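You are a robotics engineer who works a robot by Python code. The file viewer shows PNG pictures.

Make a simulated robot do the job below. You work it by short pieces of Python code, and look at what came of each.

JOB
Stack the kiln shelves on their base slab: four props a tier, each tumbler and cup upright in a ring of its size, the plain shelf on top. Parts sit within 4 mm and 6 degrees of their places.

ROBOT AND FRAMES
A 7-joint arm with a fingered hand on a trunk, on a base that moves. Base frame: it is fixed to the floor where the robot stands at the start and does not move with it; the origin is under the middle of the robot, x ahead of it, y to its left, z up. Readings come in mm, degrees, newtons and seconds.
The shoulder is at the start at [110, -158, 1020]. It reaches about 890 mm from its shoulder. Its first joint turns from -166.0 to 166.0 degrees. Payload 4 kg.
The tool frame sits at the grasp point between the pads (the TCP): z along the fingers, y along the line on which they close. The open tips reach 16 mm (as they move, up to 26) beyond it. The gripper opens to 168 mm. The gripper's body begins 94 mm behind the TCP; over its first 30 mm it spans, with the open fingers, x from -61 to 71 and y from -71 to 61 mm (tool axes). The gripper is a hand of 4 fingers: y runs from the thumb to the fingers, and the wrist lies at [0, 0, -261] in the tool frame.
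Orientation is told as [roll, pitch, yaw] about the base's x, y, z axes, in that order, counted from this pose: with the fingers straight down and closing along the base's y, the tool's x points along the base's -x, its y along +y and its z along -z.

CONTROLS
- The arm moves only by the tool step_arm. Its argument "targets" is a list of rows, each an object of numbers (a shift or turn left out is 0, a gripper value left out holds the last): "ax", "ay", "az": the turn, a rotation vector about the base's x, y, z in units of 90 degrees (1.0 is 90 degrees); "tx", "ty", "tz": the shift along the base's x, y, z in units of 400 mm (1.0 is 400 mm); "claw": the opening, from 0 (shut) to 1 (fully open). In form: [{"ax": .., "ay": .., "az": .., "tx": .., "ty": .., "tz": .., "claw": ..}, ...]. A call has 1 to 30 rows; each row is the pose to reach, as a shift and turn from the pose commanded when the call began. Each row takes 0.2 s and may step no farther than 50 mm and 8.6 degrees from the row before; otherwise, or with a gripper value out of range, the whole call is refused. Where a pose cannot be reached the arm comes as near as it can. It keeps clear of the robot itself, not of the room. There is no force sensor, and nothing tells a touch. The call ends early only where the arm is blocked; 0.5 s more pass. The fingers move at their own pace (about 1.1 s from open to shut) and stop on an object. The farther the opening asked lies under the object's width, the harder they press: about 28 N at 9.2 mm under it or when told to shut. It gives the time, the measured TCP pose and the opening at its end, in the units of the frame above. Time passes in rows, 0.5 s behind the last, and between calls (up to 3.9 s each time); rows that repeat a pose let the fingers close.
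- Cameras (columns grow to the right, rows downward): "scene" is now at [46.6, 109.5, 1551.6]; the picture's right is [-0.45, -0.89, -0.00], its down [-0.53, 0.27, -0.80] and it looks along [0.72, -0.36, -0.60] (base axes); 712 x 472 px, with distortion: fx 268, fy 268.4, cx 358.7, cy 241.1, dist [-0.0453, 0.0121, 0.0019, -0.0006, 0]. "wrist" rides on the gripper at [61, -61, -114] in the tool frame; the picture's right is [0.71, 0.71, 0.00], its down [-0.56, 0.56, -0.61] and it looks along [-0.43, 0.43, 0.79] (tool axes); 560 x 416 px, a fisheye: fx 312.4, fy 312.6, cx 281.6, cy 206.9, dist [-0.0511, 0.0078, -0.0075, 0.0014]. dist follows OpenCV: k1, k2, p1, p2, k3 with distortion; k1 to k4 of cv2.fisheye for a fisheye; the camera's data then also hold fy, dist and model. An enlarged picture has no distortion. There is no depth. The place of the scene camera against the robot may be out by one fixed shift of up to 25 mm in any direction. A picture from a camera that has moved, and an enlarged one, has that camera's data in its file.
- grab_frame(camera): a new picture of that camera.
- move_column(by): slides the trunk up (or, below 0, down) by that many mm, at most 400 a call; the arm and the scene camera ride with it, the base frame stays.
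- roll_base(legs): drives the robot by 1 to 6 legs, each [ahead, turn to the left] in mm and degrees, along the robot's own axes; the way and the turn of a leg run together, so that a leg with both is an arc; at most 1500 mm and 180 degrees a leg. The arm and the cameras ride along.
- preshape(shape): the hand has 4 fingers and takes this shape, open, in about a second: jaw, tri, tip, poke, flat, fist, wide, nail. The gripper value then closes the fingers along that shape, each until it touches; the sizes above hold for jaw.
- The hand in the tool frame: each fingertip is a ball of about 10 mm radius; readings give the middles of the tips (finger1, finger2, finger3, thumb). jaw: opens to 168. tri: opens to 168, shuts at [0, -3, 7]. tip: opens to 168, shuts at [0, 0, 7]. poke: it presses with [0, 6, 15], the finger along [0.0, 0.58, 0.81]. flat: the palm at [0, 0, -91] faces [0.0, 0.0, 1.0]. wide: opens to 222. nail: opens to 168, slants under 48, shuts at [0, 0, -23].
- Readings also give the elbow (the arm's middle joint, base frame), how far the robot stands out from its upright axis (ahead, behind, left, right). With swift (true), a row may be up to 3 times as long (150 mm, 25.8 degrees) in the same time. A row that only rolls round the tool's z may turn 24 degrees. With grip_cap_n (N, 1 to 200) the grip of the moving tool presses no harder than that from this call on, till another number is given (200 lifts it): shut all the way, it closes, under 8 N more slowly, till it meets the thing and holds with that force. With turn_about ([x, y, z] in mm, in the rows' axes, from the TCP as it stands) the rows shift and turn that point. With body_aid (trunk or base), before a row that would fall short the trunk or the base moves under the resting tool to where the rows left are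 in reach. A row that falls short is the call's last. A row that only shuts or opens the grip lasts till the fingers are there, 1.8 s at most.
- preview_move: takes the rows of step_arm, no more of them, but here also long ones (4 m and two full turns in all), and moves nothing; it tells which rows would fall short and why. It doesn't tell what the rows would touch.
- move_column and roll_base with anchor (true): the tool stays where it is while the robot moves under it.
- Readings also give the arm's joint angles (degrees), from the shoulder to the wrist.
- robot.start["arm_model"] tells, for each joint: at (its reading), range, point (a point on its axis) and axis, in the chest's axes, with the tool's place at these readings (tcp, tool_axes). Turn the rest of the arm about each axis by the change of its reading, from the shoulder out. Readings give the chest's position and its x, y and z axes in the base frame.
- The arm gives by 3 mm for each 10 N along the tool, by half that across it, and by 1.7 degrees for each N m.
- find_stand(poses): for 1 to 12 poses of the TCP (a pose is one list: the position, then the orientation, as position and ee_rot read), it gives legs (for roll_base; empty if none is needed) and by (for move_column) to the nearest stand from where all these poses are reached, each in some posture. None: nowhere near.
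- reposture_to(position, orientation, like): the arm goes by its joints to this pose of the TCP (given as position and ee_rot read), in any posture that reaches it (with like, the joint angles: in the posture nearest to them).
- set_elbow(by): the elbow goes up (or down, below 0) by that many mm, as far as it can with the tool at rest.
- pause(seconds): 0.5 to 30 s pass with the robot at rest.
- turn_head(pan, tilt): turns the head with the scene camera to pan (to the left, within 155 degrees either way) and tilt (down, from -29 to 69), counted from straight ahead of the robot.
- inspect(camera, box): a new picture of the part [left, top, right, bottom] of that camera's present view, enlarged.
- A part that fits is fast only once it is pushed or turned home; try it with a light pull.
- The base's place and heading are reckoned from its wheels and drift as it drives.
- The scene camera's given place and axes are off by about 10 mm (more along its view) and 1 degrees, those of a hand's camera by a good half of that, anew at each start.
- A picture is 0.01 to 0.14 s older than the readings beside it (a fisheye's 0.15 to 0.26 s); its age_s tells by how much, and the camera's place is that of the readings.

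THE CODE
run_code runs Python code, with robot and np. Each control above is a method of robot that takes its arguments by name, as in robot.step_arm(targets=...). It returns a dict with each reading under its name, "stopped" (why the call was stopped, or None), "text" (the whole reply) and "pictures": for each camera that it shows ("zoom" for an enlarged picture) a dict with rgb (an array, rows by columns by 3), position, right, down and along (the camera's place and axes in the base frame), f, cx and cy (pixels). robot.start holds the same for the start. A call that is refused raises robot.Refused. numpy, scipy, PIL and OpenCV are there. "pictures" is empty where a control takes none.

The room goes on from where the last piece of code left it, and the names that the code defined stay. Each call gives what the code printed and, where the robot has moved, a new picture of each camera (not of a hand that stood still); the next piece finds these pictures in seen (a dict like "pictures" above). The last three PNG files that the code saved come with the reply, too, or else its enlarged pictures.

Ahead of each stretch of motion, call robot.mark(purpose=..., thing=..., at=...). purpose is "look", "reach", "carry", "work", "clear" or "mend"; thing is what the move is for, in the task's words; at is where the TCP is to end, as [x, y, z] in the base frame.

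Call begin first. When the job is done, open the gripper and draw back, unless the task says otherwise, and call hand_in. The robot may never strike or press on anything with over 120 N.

Request:
begin()

```text
The code runs in /workdir/runs/start0.
t: 0.0
position: [325.5, -356.3, 1138.7]
ee_rot: [0.0, 0.1, 0.0]
finger_gap: 167.8
shape: jaw
fingertips: [[94.2, -0.3, 7.2], [0.6, 93.2, 6.2], [-93.2, -0.3, 6.7], [0.1, -93.5, 6.7]]
joint angles: [72.4, -21.0, -3.9, 93.9, -37.8, 90.0, -103.6]
elbow: [120.4, -174.6, 1366.5]
trunk travel left (down, up): [-584.0, 6.0]
robot x, y, heading: [3.0, 0.6, 0.2]
stands out: [431.0, 255.0, 267.0, 460.0]
chest position: [0.2, -0.1, 1099.5]
chest axes: [[1.0, 0.0, 0.0], [0.0, 1.0, 0.0001], [0.0, -0.0001, 1.0]]
head pan, tilt: [-26.6, 36.7]
at 0 s; pictures: scene, wrist
```

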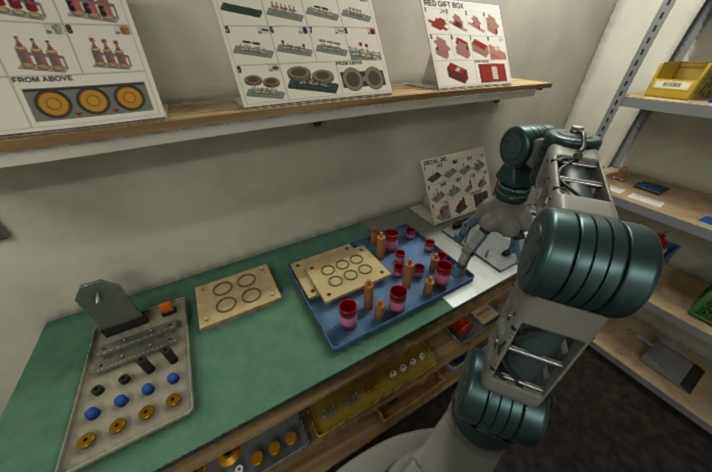

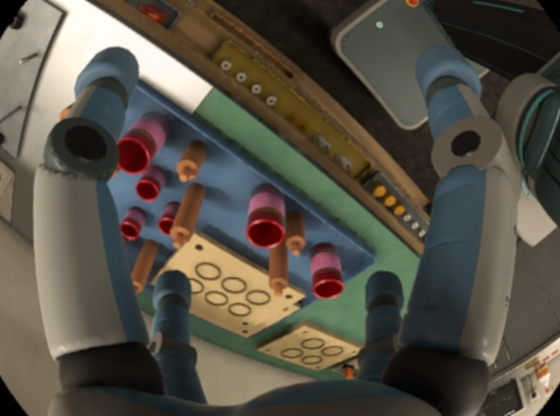

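```python
import json
print({k:(v if k!='pictures' else None) for k,v in robot.start.items()})
for k,v in robot.start['pictures'].items():
    print(k,{a:(b if a!='rgb' else b.shape) for a,b in v.items()})
r=robot.inspect(camera='scene',box=[280,210,480,360])
z1=r['pictures']['zoom']
print({a:(b if a!='rgb' else b.shape) for a,b in z1.items()})
r=robot.inspect(camera='scene',box=[180,250,300,340])
z2=r['pictures']['zoom']
r=robot.inspect(camera='scene',box=[200,0,400,120])
```

```text
{'stopped': None, 'text': 't: 0.0\nposition: [325.5, -356.3, 1138.7]\nee_rot: [0.0, 0.1, 0.0]\nfinger_gap: 167.8\nshape: jaw\nfingertips: [[94.2, -0.3, 7.2], [0.6, 93.2, 6.2], [-93.2, -0.3, 6.7], [0.1, -93.5, 6.7]]\njoint angles: [72.4, -21.0, -3.9, 93.9, -37.8, 90.0, -103.6]\nelbow: [120.4, -174.6, 1366.5]\ntrunk travel left (down, up): [-584.0, 6.0]\nrobot x, y, heading: [3.0, 0.6, 0.2]\nstands out: [431.0, 255.0, 267.0, 460.0]\nchest position: [0.2, -0.1, 1099.5]\nchest axes: [[1.0, 0.0, 0.0], [0.0, 1.0, 0.0001], [0.0, -0.0001, 1.0]]\nhead pan, tilt: [-26.6, 36.7]', 't': 0.0, 'position': [325.5, -356.3, 1138.7], 'ee_rot': [0.0, 0.1, 0.0], 'finger_gap': 167.8, 'shape': 'jaw', 'fingertips': [[94.2, -0.3, 7.2], [0.6, 93.2, 6.2], [-93.2, -0.3, 6.7], [0.1, -93.5, 6.7]], 'joint angles': [72.4, -21.0, -3.9, 93.9, -37.8, 90.0, -103.6], 'elbow': [120.4, -174.6, 1366.5], 'trunk travel left (down, up)': [-584.0, 6.0], 'robot x, y, heading': [3.0, 0.6, 0.2], 'stands out': [431.0, 255.0, 267.0, 460.0], 'chest position': [0.2, -0.1, 1099.5], 'chest axes': [[1.0, 0.0, 0.0], [0.0, 1.0, 0.0001], [0.0, -0.0001, 1.0]], 'head pan, tilt': [-26.6, 36.7], 'pictures': None, 'arm_model': {'at': [72.39, -21.01, -3.9, 93.89, -37.77, 90.0, -103.61], 'range': [[-164.0, 164.0], [-135.0, 135.0], [-84.0, 118.0], [2.0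, 147.0], [-84.0, 84.0], [-115.0, 115.0], [-172.0, 172.0]], 'point': [[60.0, 0.1, -159.7], [110.2, -158.2, -79.7], [110.2, -158.1, 0.1], [121.5, -172.2, 264.2], [253.5, -337.5, 300.2], [326.3, -355.1, 300.2], [326.3, -355.1, 230.2]], 'axis': [[0.0, -0.0001, -1.0], [0.0, -0.0001, -1.0], [0.7813, 0.6242, -0.0001], [0.7813, 0.6242, -0.0001], [0.0, -0.0001, -1.0], [0.2353, 0.9719, -0.0001], [0.0, -0.0001, -1.0]], 'slides': [False, False, False, False, False, False, False], 'tcp': [326.3, -355.1, 39.4], 'tool_axes': [[-1.0, -0.0001, 0.0], [-0.0001, 1.0, -0.0001], [0.0, -0.0001, -1.0]]}}
scene {'position': array([  46.6,  109.5, 1551.6]), 'right': array([-4.477e-01, -8.942e-01, -1.000e-04]), 'down': array([-0.5338,  0.2673, -0.8022]), 'along': array([ 0.7174, -0.3591, -0.597 ]), 'f': 268.0, 'cx': 358.7, 'cy': 241.1, 'fy': 268.4, 'dist': array([-0.0453,  0.0121,  0.0019, -0.0006,  0.    ]), 'model': 'radial', 'age_s': 0.136, 'rgb': (472, 712, 3)}
wrist {'position': array([ 266.6, -415. , 1251.6]), 'right': array([-0.7069,  0.7073,  0.    ]), 'down': array([0.5575, 0.5572, 0.6154]), 'along': array([ 0.4353,  0.4352, -0.7882]), 'f': 312.4, 'cx': 281.6, 'cy': 206.9, 'fy': 312.6, 'dist': array([-0.0511,  0.0078, -0.0075,  0.0014]), 'model': 'fisheye', 'age_s': 0.229, 'rgb': (416, 560, 3)}
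{'position': array([  46.6,  109.5, 1551.6]), 'right': array([-4.477e-01, -8.942e-01, -1.000e-04]), 'down': array([-0.5338,  0.2673, -0.8022]), 'along': array([ 0.7174, -0.3591, -0.597 ]), 'f': 837.6, 'cx': 287.4, 'cy': 98.4, 'age_s': 0.136, 'rgb': (475, 712, 3)}
at 0 s; pictures: 002_zoom.png, 003_zoom.png, 004_zoom.png
```

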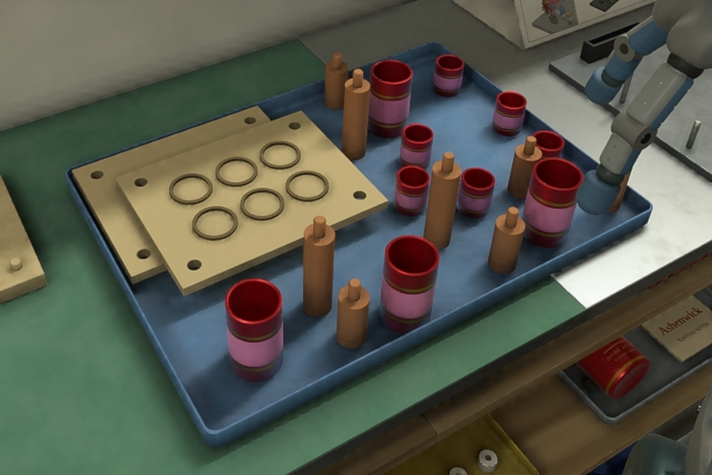

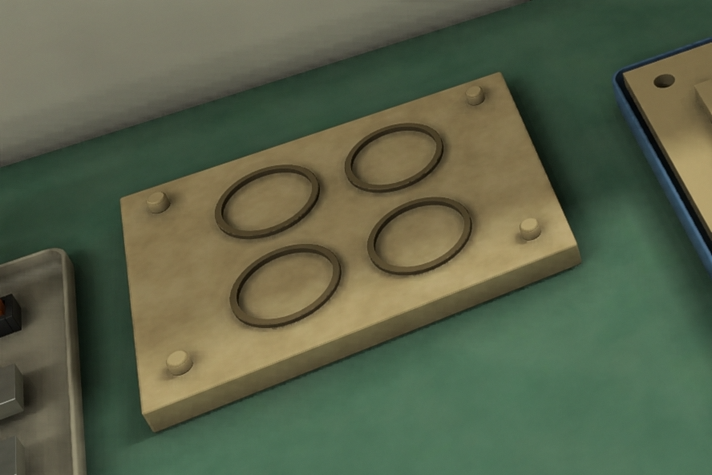

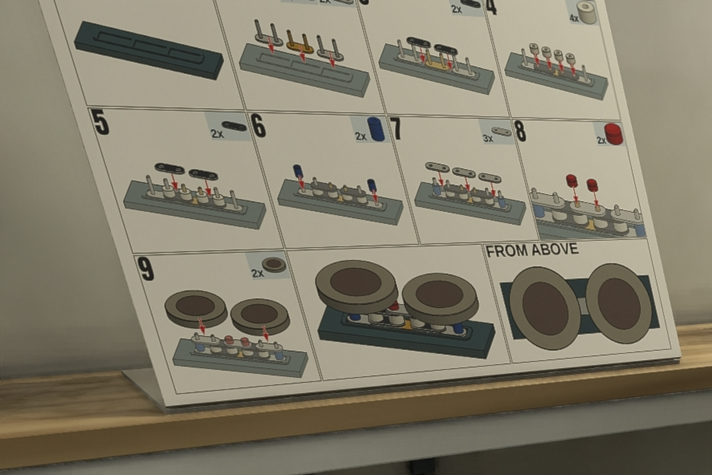

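```python
from PIL import Image
def zoom(cam,box,name=None):
    r=robot.inspect(camera=cam,box=box)
    return r['pictures']['zoom']
za=zoom('scene',[280,230,400,310])
zb=zoom('scene',[360,215,480,295])
zc=zoom('scene',[320,265,440,345])
```

```text
at 0 s; pictures: 005_zoom.png, 006_zoom.png, 007_zoom.png
```

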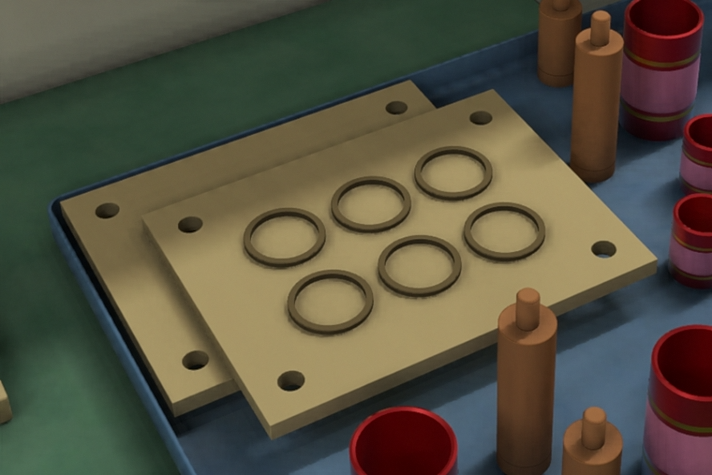

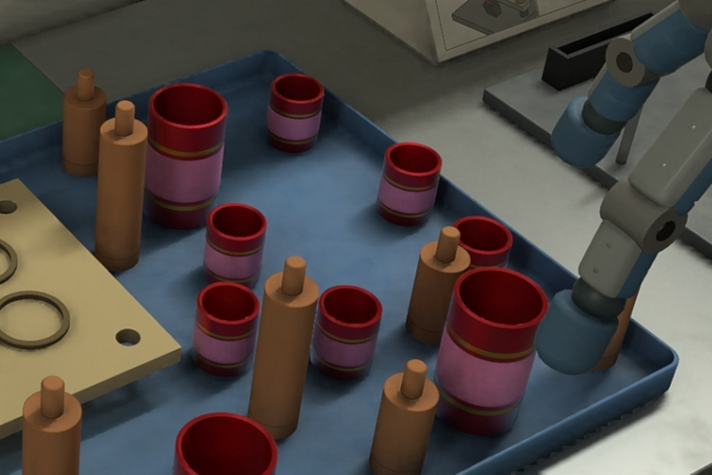

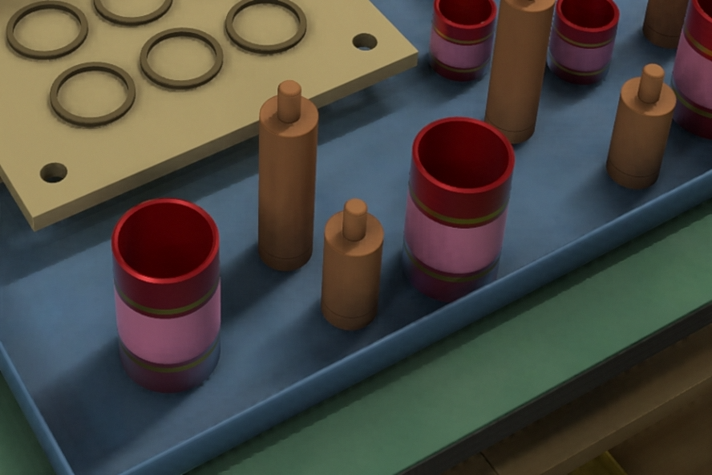

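```python
wa=zoom('wrist',[100,90,260,250])
wb=zoom('wrist',[150,170,390,380])
zd=zoom('scene',[405,140,515,230])
```

```text
at 0 s; pictures: 008_zoom.png, 009_zoom.png, 010_zoom.png
```

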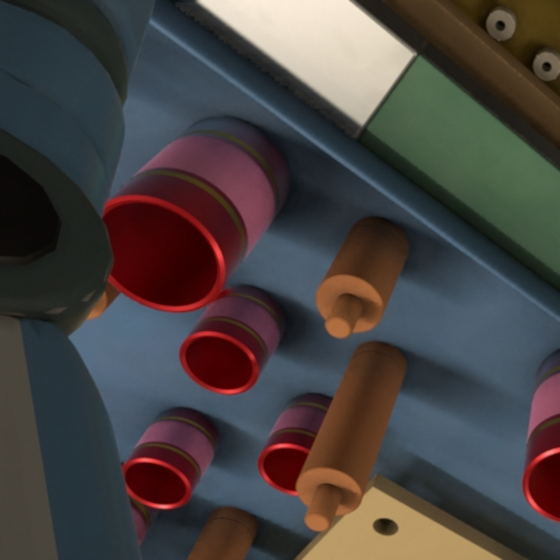

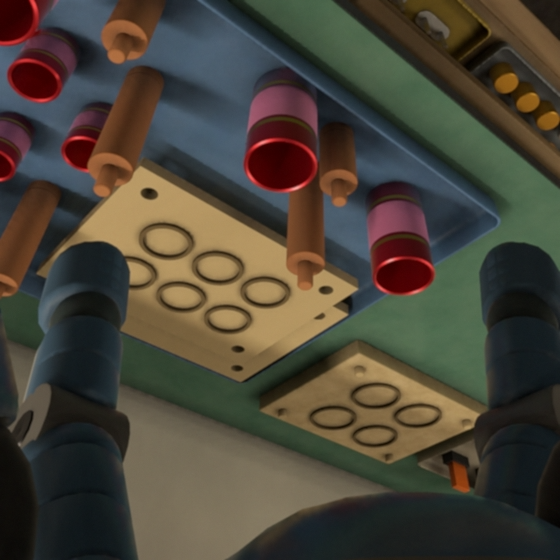

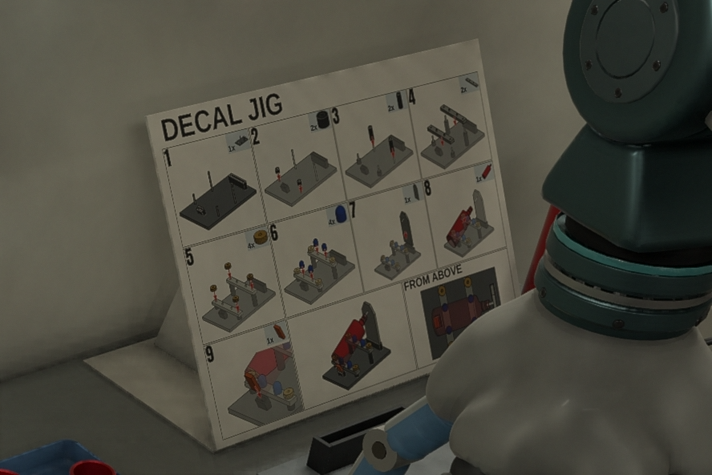

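```python
import cv2
np.set_printoptions(precision=1,suppress=True,linewidth=160)
def ray(p,u,v):
    if p.get('model')=='fisheye':
        K=np.array([[p['f'],0,p['cx']],[0,p['fy'],p['cy']],[0,0,1.]])
        x,y=cv2.fisheye.undistortPoints(np.array([[[u,v]]],float),K,np.array(p['dist'],float))[0,0]
    elif p.get('model')=='radial':
        K=np.array([[p['f'],0,p['cx']],[0,p['fy'],p['cy']],[0,0,1.]])
        x,y=cv2.undistortPoints(np.array([[[u,v]]],float),K,np.array(p['dist'],float))[0,0]
    else:
        x,y=(u-p['cx'])/p['f'],(v-p['cy'])/p.get('fy',p['f'])
    d=x*p['right']+y*p['down']+p['along']
    return np.array(p['position'],float),d/np.linalg.norm(d)
def tri(obs):
    A=np.zeros((3,3));b=np.zeros(3);rs=[]
    for p,u,v in obs:
        o,d=ray(p,u,v);M=np.eye(3)-np.outer(d,d);A+=M;b+=M@o;rs.append((o,M))
    X=np.linalg.solve(A,b)
    return X,[round(float(np.linalg.norm(M@(X-o))),1) for o,M in rs]
def onz(p,u,v,z):
    o,d=ray(p,u,v);return o+d*(z-o[2])/d[2]
for n,z in dict(za=za,zb=zb,zc=zc,wa=wa,wb=wb,z2=z2).items():
    print(n,{a:(np.round(b,4).tolist() if a!='rgb' else b.shape) for a,b in z.items()})
print('shelf hole near right',tri([(za,603,249),(wb,149,193)]),tri([(za,603,249),(wa,385,526)]))
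print('shelf hole near left',tri([(za,291,380),(wb,325,290)]))
print('shelf hole far left',tri([(za,190,224),(wb,237,348)]))
print('plain far left',tri([(za,107,210),(wb,237,368)]))
print('plain near left',tri([(za,195,359),(wb,319,316)]))
print('slab corner near right',tri([(z2,577,244),(wb,358,343)]))
print('slab corner far right',tri([(z2,500,72),(wb,261,400)]))
print('slab corner far left',tri([(z2,121,199),(wb,391,461)]))
print('tall prop tip',tri([(zc,289,87),(wb,305,284)]))
print('short prop tip',tri([(zc,355,205),(wb,339,200)]))
print('tall prop tip',tri([(zb,294,262),(wa,317,522)]))
print('short prop tip',tri([(zb,415,365),(wa,338,327)]))
print('tumbler rim',tri([(zc,166,240),(wb,403,274)]))
print('tumbler rim',tri([(zc,463,155),(wb,281,163)]))
print('cup rim',tri([(zb,350,305),(wa,220,362)]))
```

```text
za {'position': [46.6, 109.5, 1551.6], 'right': [-0.4477, -0.8942, -0.0001], 'down': [-0.5338, 0.2673, -0.8022], 'along': [0.7174, -0.3591, -0.597], 'f': 1583.2, 'cx': 467.3, 'cy': 66.1, 'age_s': 0.136, 'rgb': (475, 712, 3)}
zb {'position': [46.6, 109.5, 1551.6], 'right': [-0.4477, -0.8942, -0.0001], 'down': [-0.5338, 0.2673, -0.8022], 'along': [0.7174, -0.3591, -0.597], 'f': 1573.1, 'cx': -7.7, 'cy': 155.6, 'age_s': 0.136, 'rgb': (475, 712, 3)}
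zc {'position': [46.6, 109.5, 1551.6], 'right': [-0.4477, -0.8942, -0.0001], 'down': [-0.5338, 0.2673, -0.8022], 'along': [0.7174, -0.3591, -0.597], 'f': 1575.3, 'cx': 228.9, 'cy': -140.3, 'age_s': 0.136, 'rgb': (475, 712, 3)}
wa {'position': [266.6, -415.0, 1251.6], 'right': [-0.7069, 0.7073, 0.0], 'down': [0.5575, 0.5572, 0.6154], 'along': [0.4353, 0.4352, -0.7882], 'f': 860.3, 'cx': 619.8, 'cy': 410.1, 'age_s': 0.229, 'rgb': (560, 560, 3)}
wb {'position': [266.6, -415.0, 1251.6], 'right': [-0.7069, 0.7073, 0.0], 'down': [0.5575, 0.5572, 0.6154], 'along': [0.4353, 0.4352, -0.7882], 'f': 593.8, 'cx': 310.9, 'cy': 113.2, 'age_s': 0.229, 'rgb': (560, 560, 3)}
z2 {'position': [46.6, 109.5, 1551.6], 'right': [-0.4477, -0.8942, -0.0001], 'down': [-0.5338, 0.2673, -0.8022], 'along': [0.7174, -0.3591, -0.597], 'f': 1386.2, 'cx': 979.5, 'cy': -45.5, 'age_s': 0.136, 'rgb': (475, 712, 3)}
shelf hole near right (array([ 610. , -262.1,  914.3]), [5.2, 5.2]) (array([ 610.1, -262.1,  914.4]), [5.1, 5.1])
shelf hole near left (array([601.5, -64.5, 911. ]), [4.2, 4.2])
shelf hole far left (array([742.5, -55.4, 909.8]), [5.5, 5.5])
plain far left (array([789.1, -16.8, 899. ]), [5.5, 5.5])
plain near left (array([648. , -25.7, 900.2]), [4.8, 4.8])
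slab corner near right (array([683. ,  71.9, 878.2]), [8.5, 8.5])
slab corner far right (array([866.2,  83.9, 878.9]), [10.8, 10.8])
slab corner far left (array([848.4, 326.8, 885.8]), [6.5, 6.5])
tall prop tip (array([ 526.3, -165.3,  995.3]), [5.0, 5.0])
short prop tip (array([ 478.6, -177.6,  952.9]), [4.3, 4.3])
tall prop tip (array([ 544.5, -321.8,  999. ]), [5.5, 5.5])
short prop tip (array([ 483.5, -362.8,  959.4]), [4.6, 4.6])
tumbler rim (array([496.6, -83.9, 958.3]), [4.0, 4.0])
tumbler rim (array([ 475.7, -237.7,  961.8]), [4.5, 4.5])
cup rim (array([ 563. , -385.2,  927.4]), [5.7, 5.7])
at 0 s; pictures: none, as the robot has not moved
```

```python
S0=robot.start['pictures']['scene'];W0=robot.start['pictures']['wrist']
print('tall',[onz(z,u,v,997) for z,u,v in [(zc,289,87),(zb,294,262),(zb,125,106)]], onz(zb,610,358,873))
print('short',[onz(z,u,v,956) for z,u,v in [(zc,355,205),(zb,415,365),(zb,450,232),(zb,86,75)]])
print('tumb',[onz(z,u,v,960) for z,u,v in [(zc,166,240),(zc,463,155),(zb,500,300),(zb,188,106)]])
print('cups',[onz(z,u,v,925) for z,u,v in [(zb,296,88),(zb,413,158),(zb,483,236),(zb,237,221),(zb,227,301),(zb,350,305)]])
print('ring shelf corners',[onz(za,u,v,912) for u,v in [(143,215),(494,89),(657,260),(271,426)]])
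print('plain corners',[onz(za,u,v,900) for u,v in [(61,203),(411,80),(173,404)]])
print('slab',[onz(z2,u,v,885) for u,v in [(121,199),(500,72),(577,244),(143,415)]])
print('pegs',[onz(z2,u,v,892) for u,v in [(157,198),(475,92),(529,225),(178,358)]])
print('tray',[onz(z1,u,v,888) for u,v in [(68,173),(437,43),(652,207),(210,436)]])
print('table edge',[onz(S0,u,v,870) for u,v in [(130,465),(300,388),(452,307),(515,272)]])
print('table back',[onz(S0,u,v,870) for u,v in [(48,322),(200,275),(365,222)]])
def fs(ps):
    try:
        r=robot.find_stand(poses=ps);print(r['text'])
    except Exception as e: print(e)
fs([[830,300,950,0,0,0],[830,300,1130,0,0,0]])
fs([[830,300,950,0,0,0],[830,300,1130,0,0,0],[760,-530,920,0,0,0],[480,-530,920,0,0,0],[490,-80,920,0,0,0]])
```

```text
tall [array([ 531.6, -166.5,  997. ]), array([ 553.6, -326.9,  997. ]), array([ 722.2, -320.2,  997. ])] [ 504.9 -545.4  873. ]
short [array([ 481.7, -177.3,  956. ]), array([ 491.8, -367.6,  956. ]), array([ 572.2, -458.3,  956. ]), array([ 816., -347.,  956.])]
tumb [array([500.3, -84.2, 960. ]), array([ 482.6, -240.3,  960. ]), array([ 508.7, -440.2,  960. ]), array([ 748.7, -385.9,  960. ])]
cups [array([ 775. , -495.6,  925. ]), array([ 671.7, -516.7,  925. ]), array([ 587.2, -503.7,  925. ]), array([ 668.4, -374.7,  925. ]), array([ 607.9, -327.2,  925. ]), array([ 572.4, -390.4,  925. ])]
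ring shelf corners [array([768.5, -33.9, 912. ]), array([ 784.5, -279.7,  912. ]), array([ 597.1, -289.3,  912. ]), array([581.3, -44.3, 912. ])]
plain corners [array([815.3,   5.4, 900. ]), array([ 832.6, -241. ,  900. ]), array([629.1,  -5.7, 900. ])]
slab [array([859.5, 327.8, 885. ]), array([875.7,  82.3, 885. ]), array([688.3,  71.5, 885. ]), array([672.1, 317.4, 885. ])]
pegs [array([841.6, 304.8, 892. ]), array([853.3, 102.5, 892. ]), array([710.8,  95.2, 892. ]), array([698.6, 296.7, 892. ])]
tray [array([828.1,   9.2, 888. ]), array([ 867.3, -545. ,  888. ]), array([ 475.7, -566.1,  888. ]), array([438.6, -12.2, 888. ])]
table edge [array([391.8, 459.9, 870. ]), array([387.9, 100.9, 870. ]), array([ 413.9, -410.6,  870. ]), array([ 431.8, -737.5,  870. ])]
table back [array([925.8, 755.1, 870. ]), array([941.8, 316. , 870. ]), array([ 987. , -394.5,  870. ])]
legs: None
by: None
legs: None
by: None
at 0 s; pictures: scene, wrist
```

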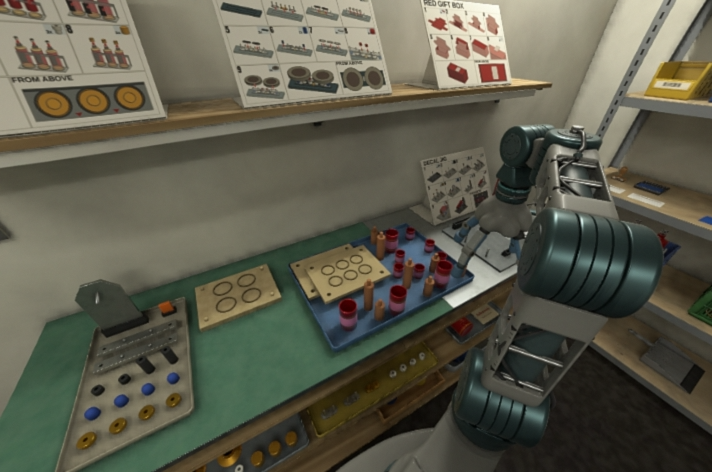

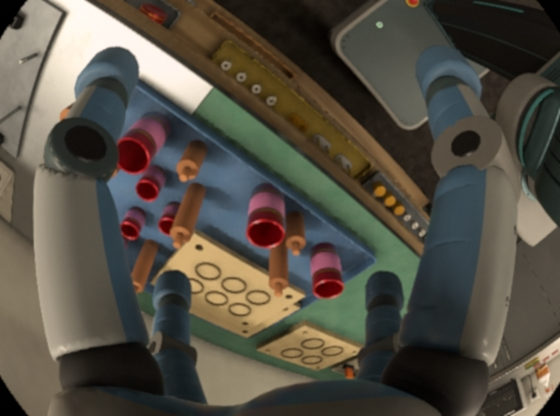

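```python
from scipy.spatial.transform import Rotation as Rot
from scipy.optimize import least_squares
AM=robot.start['arm_model']
q0=np.array(AM['at']);PT=np.array(AM['point']);AX=np.array(AM['axis']);AX/=np.linalg.norm(AX,axis=1)[:,None]
RNG=np.array(AM['range'])
def fk(q,full=False):
    R=np.eye(3);t=np.zeros(3);pts=[]
    for i in range(7):
        pts.append(R@PT[i]+t)
        Ri=Rot.from_rotvec(AX[i]*np.radians(q[i]-q0[i])).as_matrix()
        t=R@(PT[i]-Ri@PT[i])+t;R=R@Ri
    p=R@np.array(AM['tcp'])+t;Rt=R@np.array(AM['tool_axes']).T
    return (p,Rt,np.array(pts)) if full else (p,Rt)
print(fk(np.zeros(7),True))
print(fk([0,0,90,2,0,0,0],True))
for p in [[530,-166,950],[700,-160,950],[750,0,950],[710,95,950],[780,200,950],[840,300,950],[816,-347,950],[775,-495,900]]:
    for zz in (0,130):
        try:
            r=robot.find_stand(poses=[[p[0],p[1],p[2]+zz,0,0,0]]);print(p,zz,r['text'].replace('\n',' '))
        except Exception as e: print(e)
zs=zoom('scene',[0,60,300,260])
zs2=zoom('scene',[280,40,580,240])
zs3=zoom('wrist',[320,0,560,240])
```

```text
(array([226.1,   0.2, 809.6]), array([[ 0., -1.,  0.],
       [ 1.,  0.,  0.],
       [-0.,  0.,  1.]]), array([[  60. ,    0.1, -159.7],
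       [ 226.1,    0.1,  -79.7],
       [ 226. ,    0.1,    0.1],
       [ 262. ,    0.2,  262.3],
       [ 226.1,    0.1,  473.9],
       [ 226.1,    0.2,  548.8],
       [ 226.1,    0.2,  618.8]]))
(array([1036.4,    0.1,  -19.1]), array([[-0.,  0.,  1.],
       [ 1.,  0.,  0.],
       [-0.,  1., -0.]]), array([[  60. ,    0.1, -159.7],
       [ 226.1,    0.1,  -79.7],
       [ 226. ,    0.1,    0.1],
       [ 488.3,    0.1,  -35.9],
       [ 700.9,    0.1,   -7.4],
       [ 775.8,    0.1,  -10. ],
       [ 845.7,    0.1,  -12.5]]))
[530, -166, 950] 0 legs: [] by: 0.0
[530, -166, 950] 130 legs: [[75.0, 0.0]] by: 0.0
[700, -160, 950] 0 legs: [[0.0, -63.4], [167.7, 0.0], [0.0, 78.4]] by: 0.0
[700, -160, 950] 130 legs: [[0.0, -63.4], [167.7, 0.0], [0.0, 78.4]] by: 0.0
[750, 0, 950] 0 legs: [[0.0, 63.4], [167.7, 0.0], [0.0, -63.4]] by: 0.0
[750, 0, 950] 130 legs: None by: None
[710, 95, 950] 0 legs: [[0.0, 71.6], [237.2, 0.0], [0.0, -71.6]] by: 0.0
[710, 95, 950] 130 legs: [[75.0, 0.0], [0.0, 90.0]] by: 0.0
[780, 200, 950] 0 legs: [[0.0, 45.0], [106.1, 0.0], [0.0, 45.0]] by: 0.0
[780, 200, 950] 130 legs: None by: None
[840, 300, 950] 0 legs: None by: None
[840, 300, 950] 130 legs: None by: None
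[816, -347, 950] 0 legs: None by: None
[816, -347, 950] 130 legs: None by: None
[775, -495, 900] 0 legs: [[0.0, -76.0], [309.2, 0.0], [0.0, 91.0]] by: 0.0
[775, -495, 900] 130 legs: [[0.0, -78.7], [764.9, 0.0], [0.0, 168.7]] by: 0.0
at 0 s; pictures: scene, wrist, 030_zoom.png, 031_zoom.png, 032_zoom.png
```

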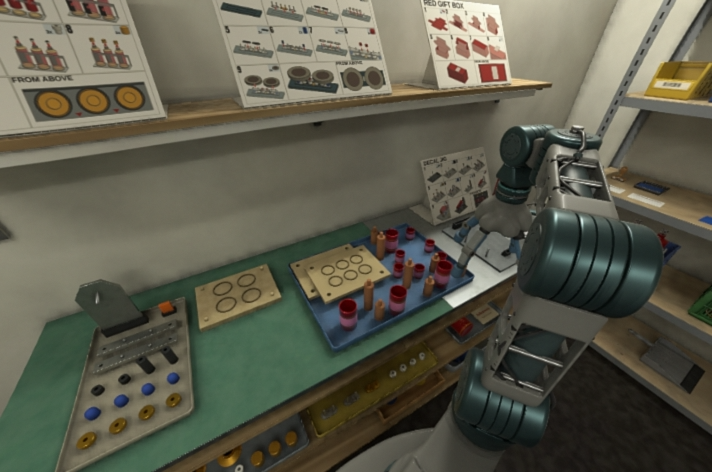

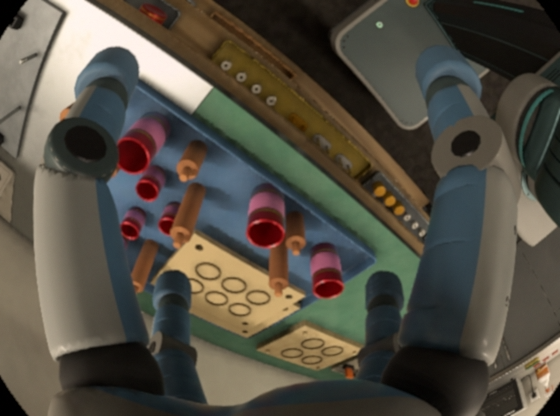

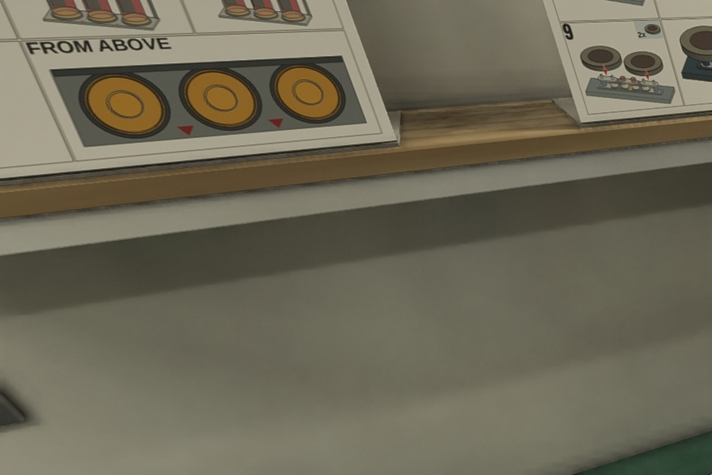

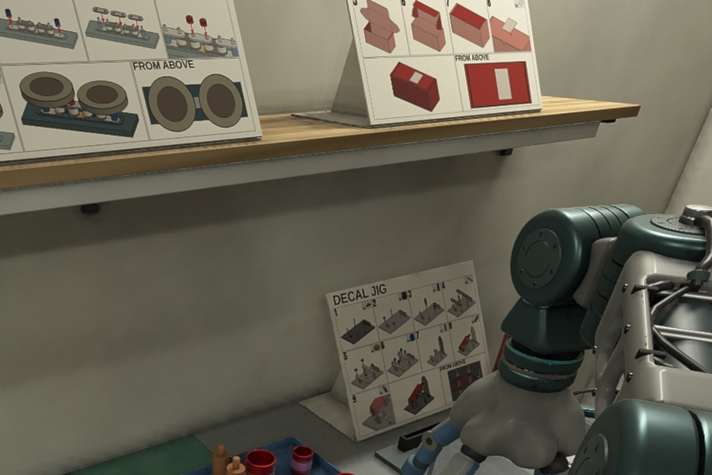

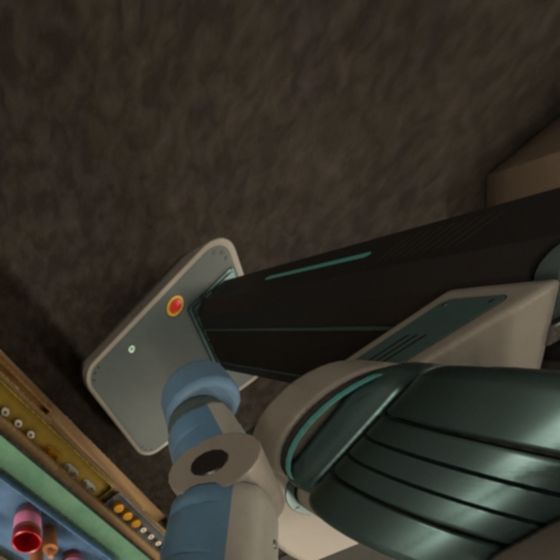

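```python
zu=zoom('scene',[280,300,520,470])
zw=zoom('wrist',[200,0,440,240])
zw2=zoom('wrist',[360,120,560,320])
for z in (150,200,250,300,350):
    print(z,[onz(zs3,u,v,z) for u,v in [(222,236),(82,378),(140,456)]])
```

```text
150 [array([-281.5, -184.9,  150. ]), array([ 249.7, -191.4,  150. ]), array([258. , 257.4, 150. ])]
200 [array([-256.6, -195.4,  200. ]), array([ 250.5, -201.6,  200. ]), array([258.4, 226.9, 200. ])]
250 [array([-231.7, -205.8,  250. ]), array([ 251.2, -211.7,  250. ]), array([258.8, 196.4, 250. ])]
300 [array([-206.8, -216.2,  300. ]), array([ 252. , -221.9,  300. ]), array([259.2, 165.9, 300. ])]
350 [array([-182. , -226.7,  350. ]), array([ 252.8, -232. ,  350. ]), array([259.6, 135.3, 350. ])]
at 0 s; pictures: 034_zoom.png, 035_zoom.png, 036_zoom.png
```

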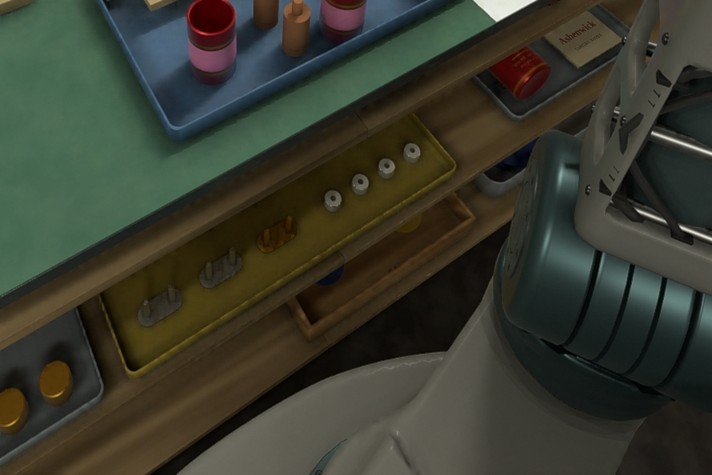

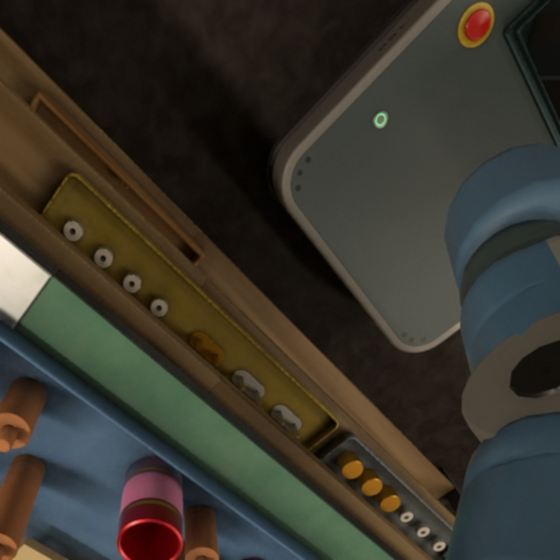

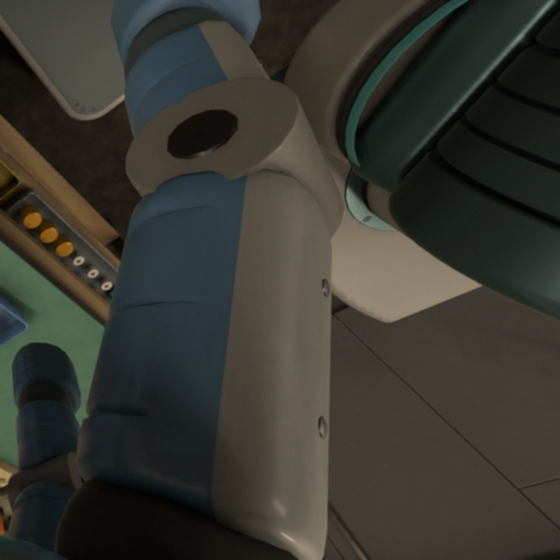

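```python
print('brown',tri([(zu,308,337),(zw,202,259)]),tri([(zu,474,218),(zw,37,95)]))
print('yellow',tri([(zu,132,376),(zw,340,424)]),tri([(zu,456,168),(zw,73,175)]))
print('mat seam', tri([(z1,585,308),(zw,52,277)]))
for z in (250,300,350,400):
    print(z,[onz(zu,u,v,z) for u,v in [(130,473),(330,348),(490,236)]],[onz(zw,u,v,z) for u,v in [(0,30),(220,258),(452,490)]])
# wall shelf: front edge rays
for u,v in [(0,141),(170,121),(400,95),(551,82)]:
    o,d=ray(S0,u,v); 
    print([o+d*(x-o[0])/d[0] for x in (700,750,800,850)])
for u,v in [(0,167),(170,141),(400,112),(535,94)]:
    o,d=ray(S0,u,v); 
    print('low',[o+d*(x-o[0])/d[0] for x in (700,750,800,850)])
```

```text
brown (array([ 415.5, -196.9,  190.1]), [4.8, 4.8]) (array([ 429.4, -555.1,  226.7]), [1.9, 1.9])
yellow (array([391.4,  86.3, 491.7]), [0.1, 0.1]) (array([ 417.5, -440.3,  508.3]), [1.0, 1.0])
mat seam (array([ 399.7, -400.6,  884.3]), [2.0, 2.0])
250 [array([363.9, 121.9, 250. ]), array([ 366.5, -207.4,  250. ]), array([ 384.3, -547.8,  250. ])] [array([ 404.1, -632. ,  250. ]), array([ 387.9, -186.5,  250. ]), array([346.9, 582.7, 250. ])]
300 [array([351.7, 121.5, 300. ]), array([ 354.2, -195.2,  300. ]), array([ 371.4, -522.6,  300. ])] [array([ 397.2, -621.1,  300. ]), array([ 381.9, -197.9,  300. ]), array([342.9, 532.9, 300. ])]
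350 [array([339.6, 121. , 350. ]), array([ 341.9, -183.1,  350. ]), array([ 358.4, -497.3,  350. ])] [array([ 390.4, -610.3,  350. ]), array([ 375.8, -209.3,  350. ]), array([338.9, 483.1, 350. ])]
400 [array([327.4, 120.5, 400. ]), array([ 329.6, -170.9,  400. ]), array([ 345.4, -472.1,  400. ])] [array([ 383.5, -599.5,  400. ]), array([ 369.8, -220.7,  400. ]), array([334.9, 433.3, 400. ])]
[array([ 700. ,  439.3, 1433.1]), array([ 750. ,  464.5, 1424.1]), array([ 800. ,  489.8, 1415. ]), array([ 850.,  515., 1406.])]
[array([ 700. ,  193. , 1436.6]), array([ 750. ,  199.4, 1427.8]), array([ 800. ,  205.8, 1419. ]), array([ 850. ,  212.2, 1410.2])]
[array([ 700. , -339.1, 1445.7]), array([ 750. , -373.5, 1437.6]), array([ 800. , -407.8, 1429.5]), array([ 850. , -442.1, 1421.4])]
[array([ 700. , -980.1, 1457.4]), array([  750. , -1063.5,  1450.2]), array([  800. , -1146.8,  1442.9]), array([  850. , -1230.2,  1435.7])]
low [array([ 700. ,  463. , 1393.4]), array([ 750. ,  490. , 1381.3]), array([ 800. ,  517.1, 1369.2]), array([ 850. ,  544.1, 1357.1])]
low [array([ 700. ,  206. , 1400.1]), array([ 750. ,  213.4, 1388.5]), array([ 800. ,  220.8, 1376.9]), array([ 850. ,  228.1, 1365.3])]
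low [array([ 700. , -343.4, 1403.6]), array([ 750. , -378.1, 1392.3]), array([ 800. , -412.7, 1381. ]), array([ 850. , -447.4, 1369.6])]
low [array([ 700. , -911. , 1421.9]), array([ 750. , -989.1, 1412. ]), array([  800. , -1067.1,  1402.1]), array([  850. , -1145.2,  1392.1])]
at 0 s; pictures: none, as the robot has not moved
```

```python
import time
zg=zoom('wrist',[290,20,430,160])
zg2=zoom('scene',[140,80,260,160])
zg3=zoom('scene',[470,50,590,130])
```

```text
at 0 s; pictures: 037_zoom.png, 038_zoom.png, 039_zoom.png
```

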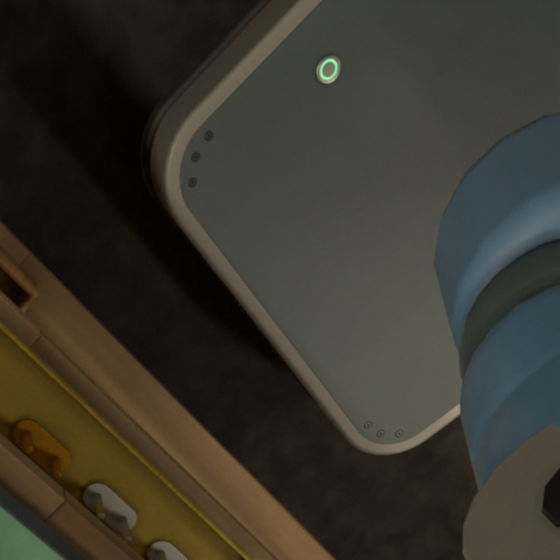

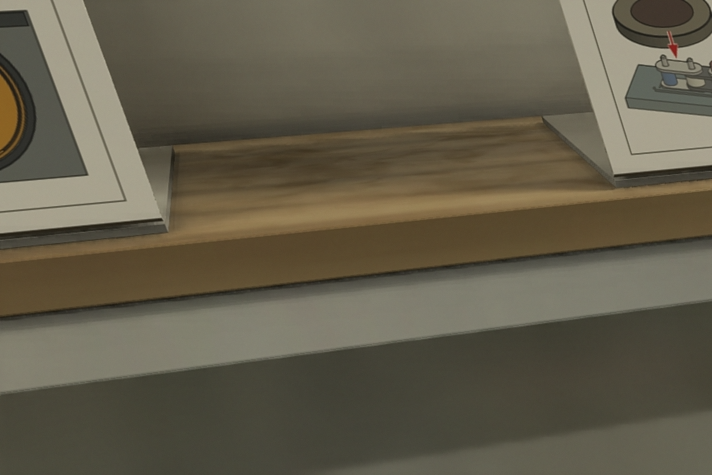

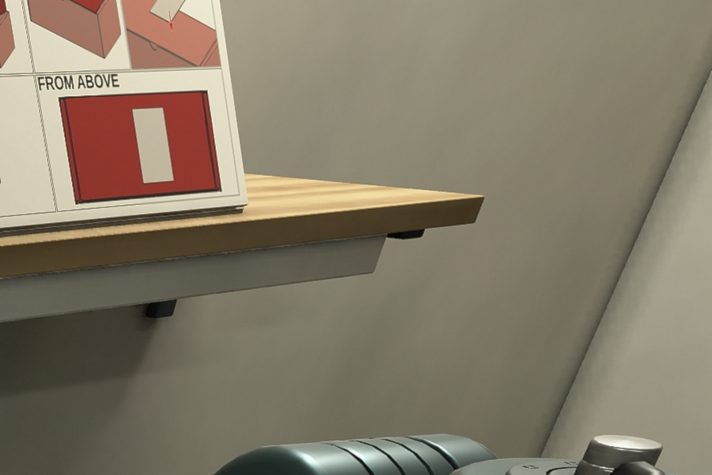

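```python
for z in (150,190,230):
    print(z,'base',[onz(zg,u,v,z) for u,v in [(175,222),(260,328),(345,435)]],'shelf',[onz(zg,u,v,z) for u,v in [(0,222),(165,388),(335,559)]])
for xw in (940,960,980):
    o,d=ray(zg2,360,131);B=o+d*(xw-o[0])/d[0]
    F=onz(zg2,360,228,B[2])
    o,d=ray(zg2,360,283);F2=o+d*(F[0]-o[0])/d[0]
    o,d=ray(zg2,360,346);F3=o+d*(F[0]+25-o[0])/d[0]
    print(B,F,F2,F3)
```

```text
150 base [array([ 257.7, -135. ,  150. ]), array([255.9,  27.5, 150. ]), array([254.5, 216. , 150. ])] shelf [array([ 396. , -273.4,  150. ]), array([380.9,   3.9, 150. ]), array([361.2, 365.8, 150. ])]
190 base [array([ 258. , -145.2,  190. ]), array([256.3,  11.5, 190. ]), array([254.9, 193.1, 190. ])] shelf [array([ 391.3, -278.5,  190. ]), array([376.7, -11.3, 190. ]), array([357.7, 337.4, 190. ])]
230 base [array([ 258.3, -155.3,  230. ]), array([256.6,  -4.6, 230. ]), array([255.4, 170.2, 230. ])] shelf [array([ 386.6, -283.7,  230. ]), array([372.6, -26.5, 230. ]), array([354.3, 309.1, 230. ])]
[ 940.   137.3 1435.2] [ 707.4  139.9 1435.2] [ 707.4  145.8 1417.3] [ 732.4  154.3 1390.1]
[ 960.   137.9 1432.6] [ 722.2  140.6 1432.6] [ 722.2  146.6 1414.2] [ 747.2  155.3 1386.6]
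[ 980.   138.5 1430. ] [ 737.   141.3 1430. ] [ 737.   147.4 1411.2] [ 762.   156.3 1383.1]
at 0 s; pictures: none, as the robot has not moved
```

```python
def show(r,keys=('t','position','ee_rot','finger_gap','fingertips','joint angles','robot x, y, heading','chest position','stopped')):
    print(' | '.join(f'{k}: {r.get(k)}' for k in keys))
robot.mark(purpose='reach',thing='first tall prop',at=[430,-335,1139])
r=robot.roll_base(legs=[[103,3.0]])
print(r['text']);R1=r
for k,v in r['pictures'].items():
    print(k,{a:(np.round(b,4).tolist() if a not in('rgb','model') else None) for a,b in v.items()})
```

```text
t: 1.4
position: [448.3, -336.8, 1139.2]
ee_rot: [-0.1, -0.1, 2.9]
finger_gap: 167.8
shape: jaw
fingertips: [[94.2, -0.3, 7.2], [0.6, 93.2, 6.2], [-93.2, -0.3, 6.7], [0.1, -93.5, 6.7]]
joint angles: [72.4, -21.0, -3.9, 93.9, -37.8, 90.0, -103.6]
elbow: [233.1, -164.8, 1366.3]
trunk travel left (down, up): [-584.0, 6.0]
robot x, y, heading: [99.7, 0.5, 3.3]
stands out: [432.0, 259.0, 267.0, 460.0]
chest position: [102.6, 1.4, 1099.5]
chest axes: [[0.9987, 0.0506, -0.0003], [-0.0506, 0.9987, 0.0001], [0.0003, 0.0, 1.0]]
head pan, tilt: [-26.6, 36.7]
at 1 s; pictures: scene, wrist
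```

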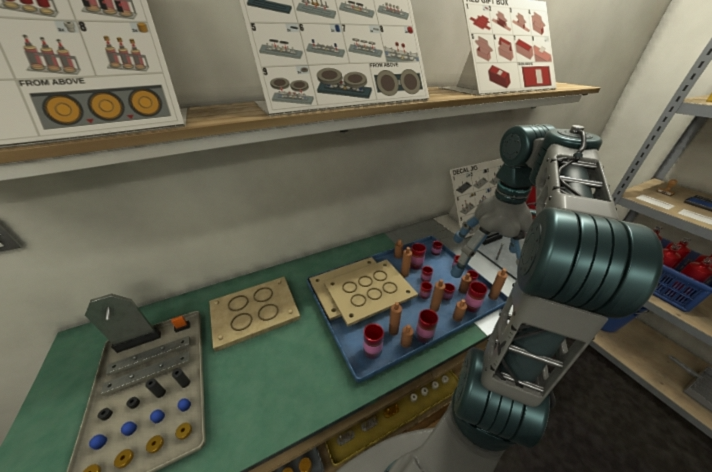

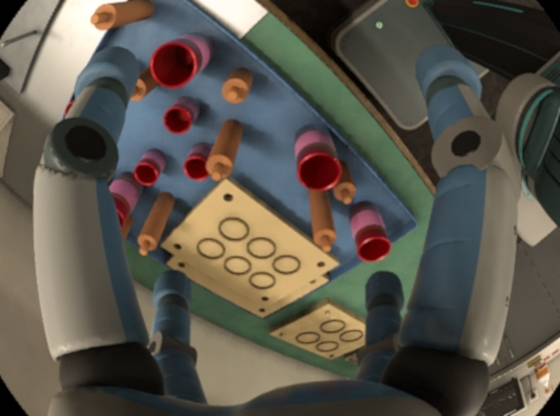

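```python
for k,v in seen.items():
    print(k,{a:(np.round(b,4).tolist() if a not in('rgb','model') else None) for a,b in v.items()})
S1=seen['scene'];W1=seen['wrist']
s1={}
s1['slab']=zoom('scene',[195,270,315,350])
s1['shelf']=zoom('scene',[303,250,423,330])
s1['far']=zoom('scene',[390,228,510,308])
s1['near']=zoom('scene',[355,280,475,360])
s1['ws1']=zoom('scene',[160,85,280,165])
s1['ws2']=zoom('scene',[490,55,610,135])
s1['j6']=zoom('scene',[465,110,615,210])
w1={}
w1['a']=zoom('wrist',[80,0,260,180])
w1['b']=zoom('wrist',[100,100,260,260])
w1['c']=zoom('wrist',[155,160,345,350])
w1['d']=zoom('wrist',[270,115,420,265])
w1['e']=zoom('wrist',[260,270,380,390])
def save(p,name): Image.fromarray(p['rgb'] if isinstance(p,dict) else p).save(name)
save(s1['slab'],'a1.png');save(s1['shelf'],'a2.png');save(s1['far'],'a3.png')
```

```text
scene {'position': [145.2, 114.4, 1551.6], 'right': [-0.4018, -0.9157, 0.0001], 'down': [-0.5469, 0.2399, -0.8021], 'along': [0.7345, -0.3223, -0.5972], 'f': 268.0, 'cx': 358.7, 'cy': 241.1, 'fy': 268.4, 'dist': [-0.0453, 0.0121, 0.0019, -0.0006, 0.0], 'model': None, 'age_s': 0.117, 'rgb': None}
wrist {'position': [390.2, -399.9, 1252.2], 'right': [-0.7419, 0.6705, 0.0007], 'down': [0.5298, 0.5855, 0.6135], 'along': [0.411, 0.4555, -0.7897], 'f': 312.4, 'cx': 281.6, 'cy': 206.9, 'fy': 312.6, 'dist': [-0.0511, 0.0078, -0.0075, 0.0014], 'model': None, 'age_s': 0.244, 'rgb': None}
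at 1 s; pictures: a1.png, a2.png, a3.png
```

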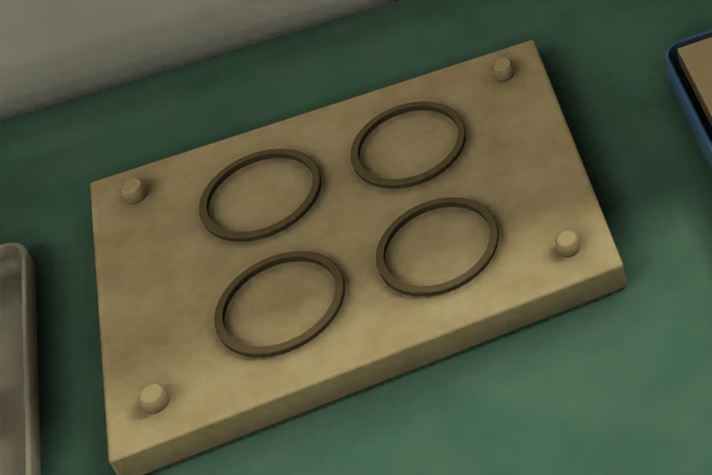

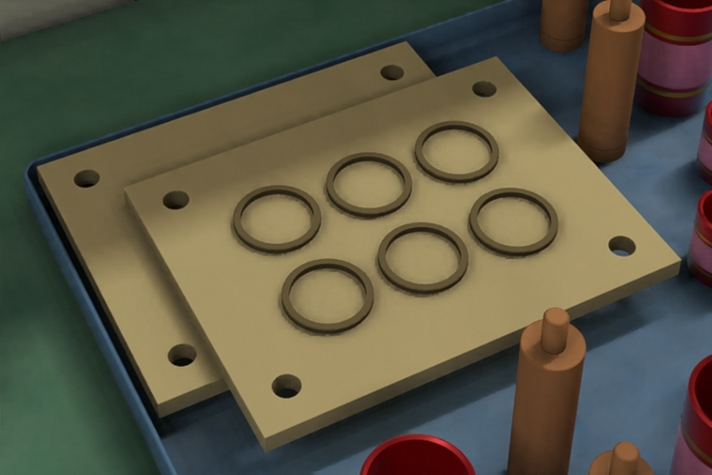

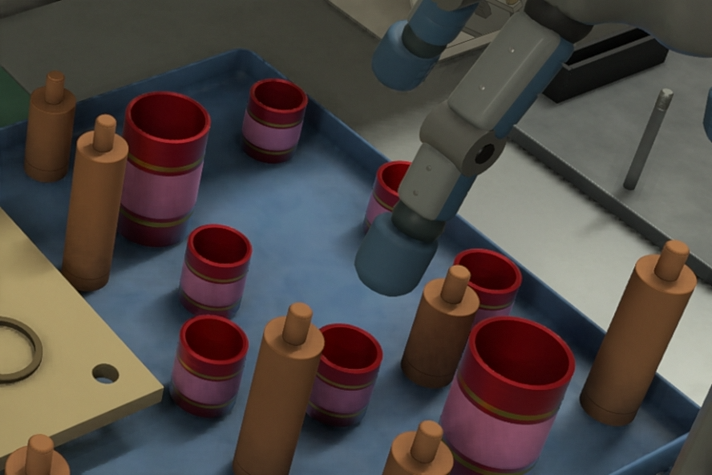

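```python
save(s1['near'],'a1.png');save(np.hstack([w1['a']['rgb'],w1['b']['rgb']]),'a2.png');save(np.hstack([w1['c']['rgb'],w1['d']['rgb']]),'a3.png')
```

```text
at 1 s; pictures: a1.png, a2.png, a3.png
```

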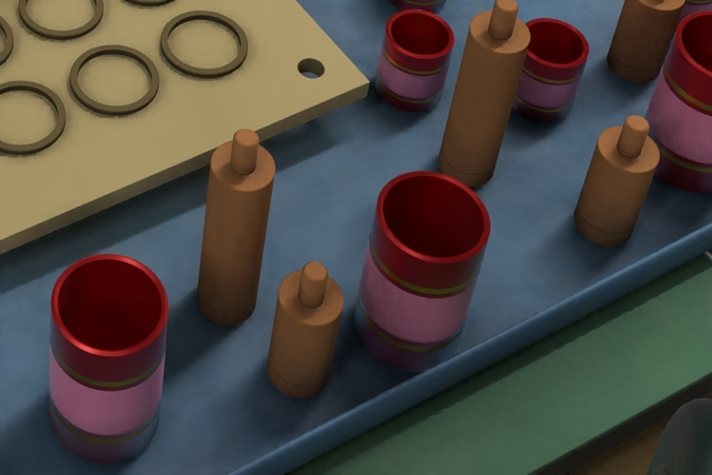

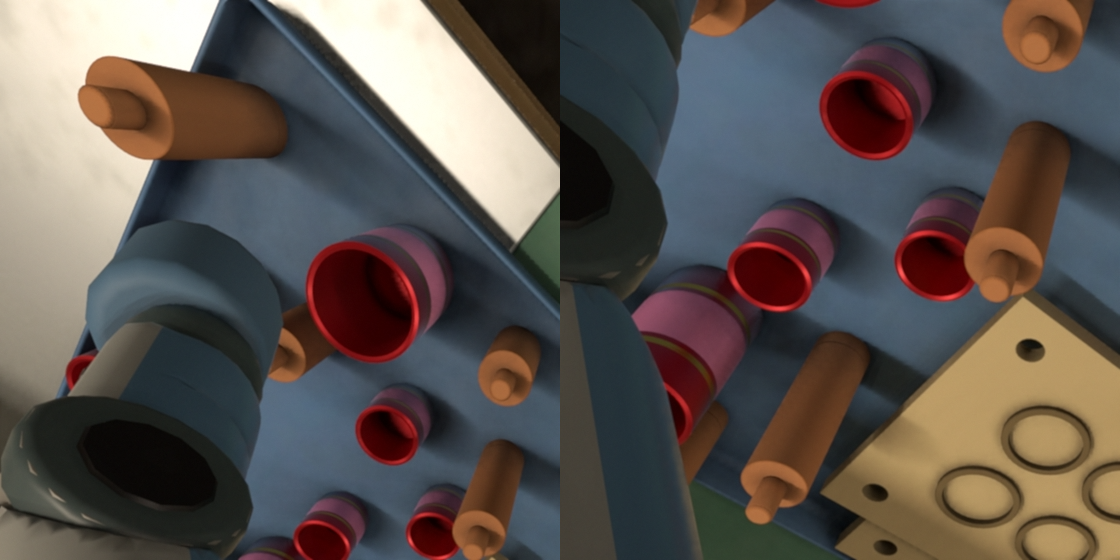

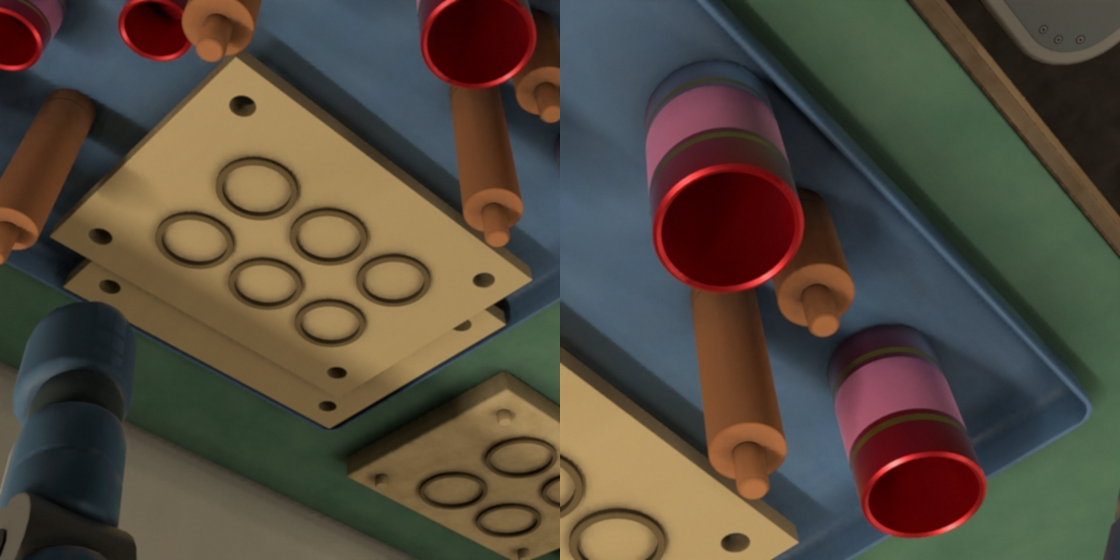

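```python
save(s1['ws1'],'a1.png');save(s1['ws2'],'a2.png');save(s1['j6'],'a3.png')
```

```text
at 1 s; pictures: a1.png, a2.png, a3.png
```

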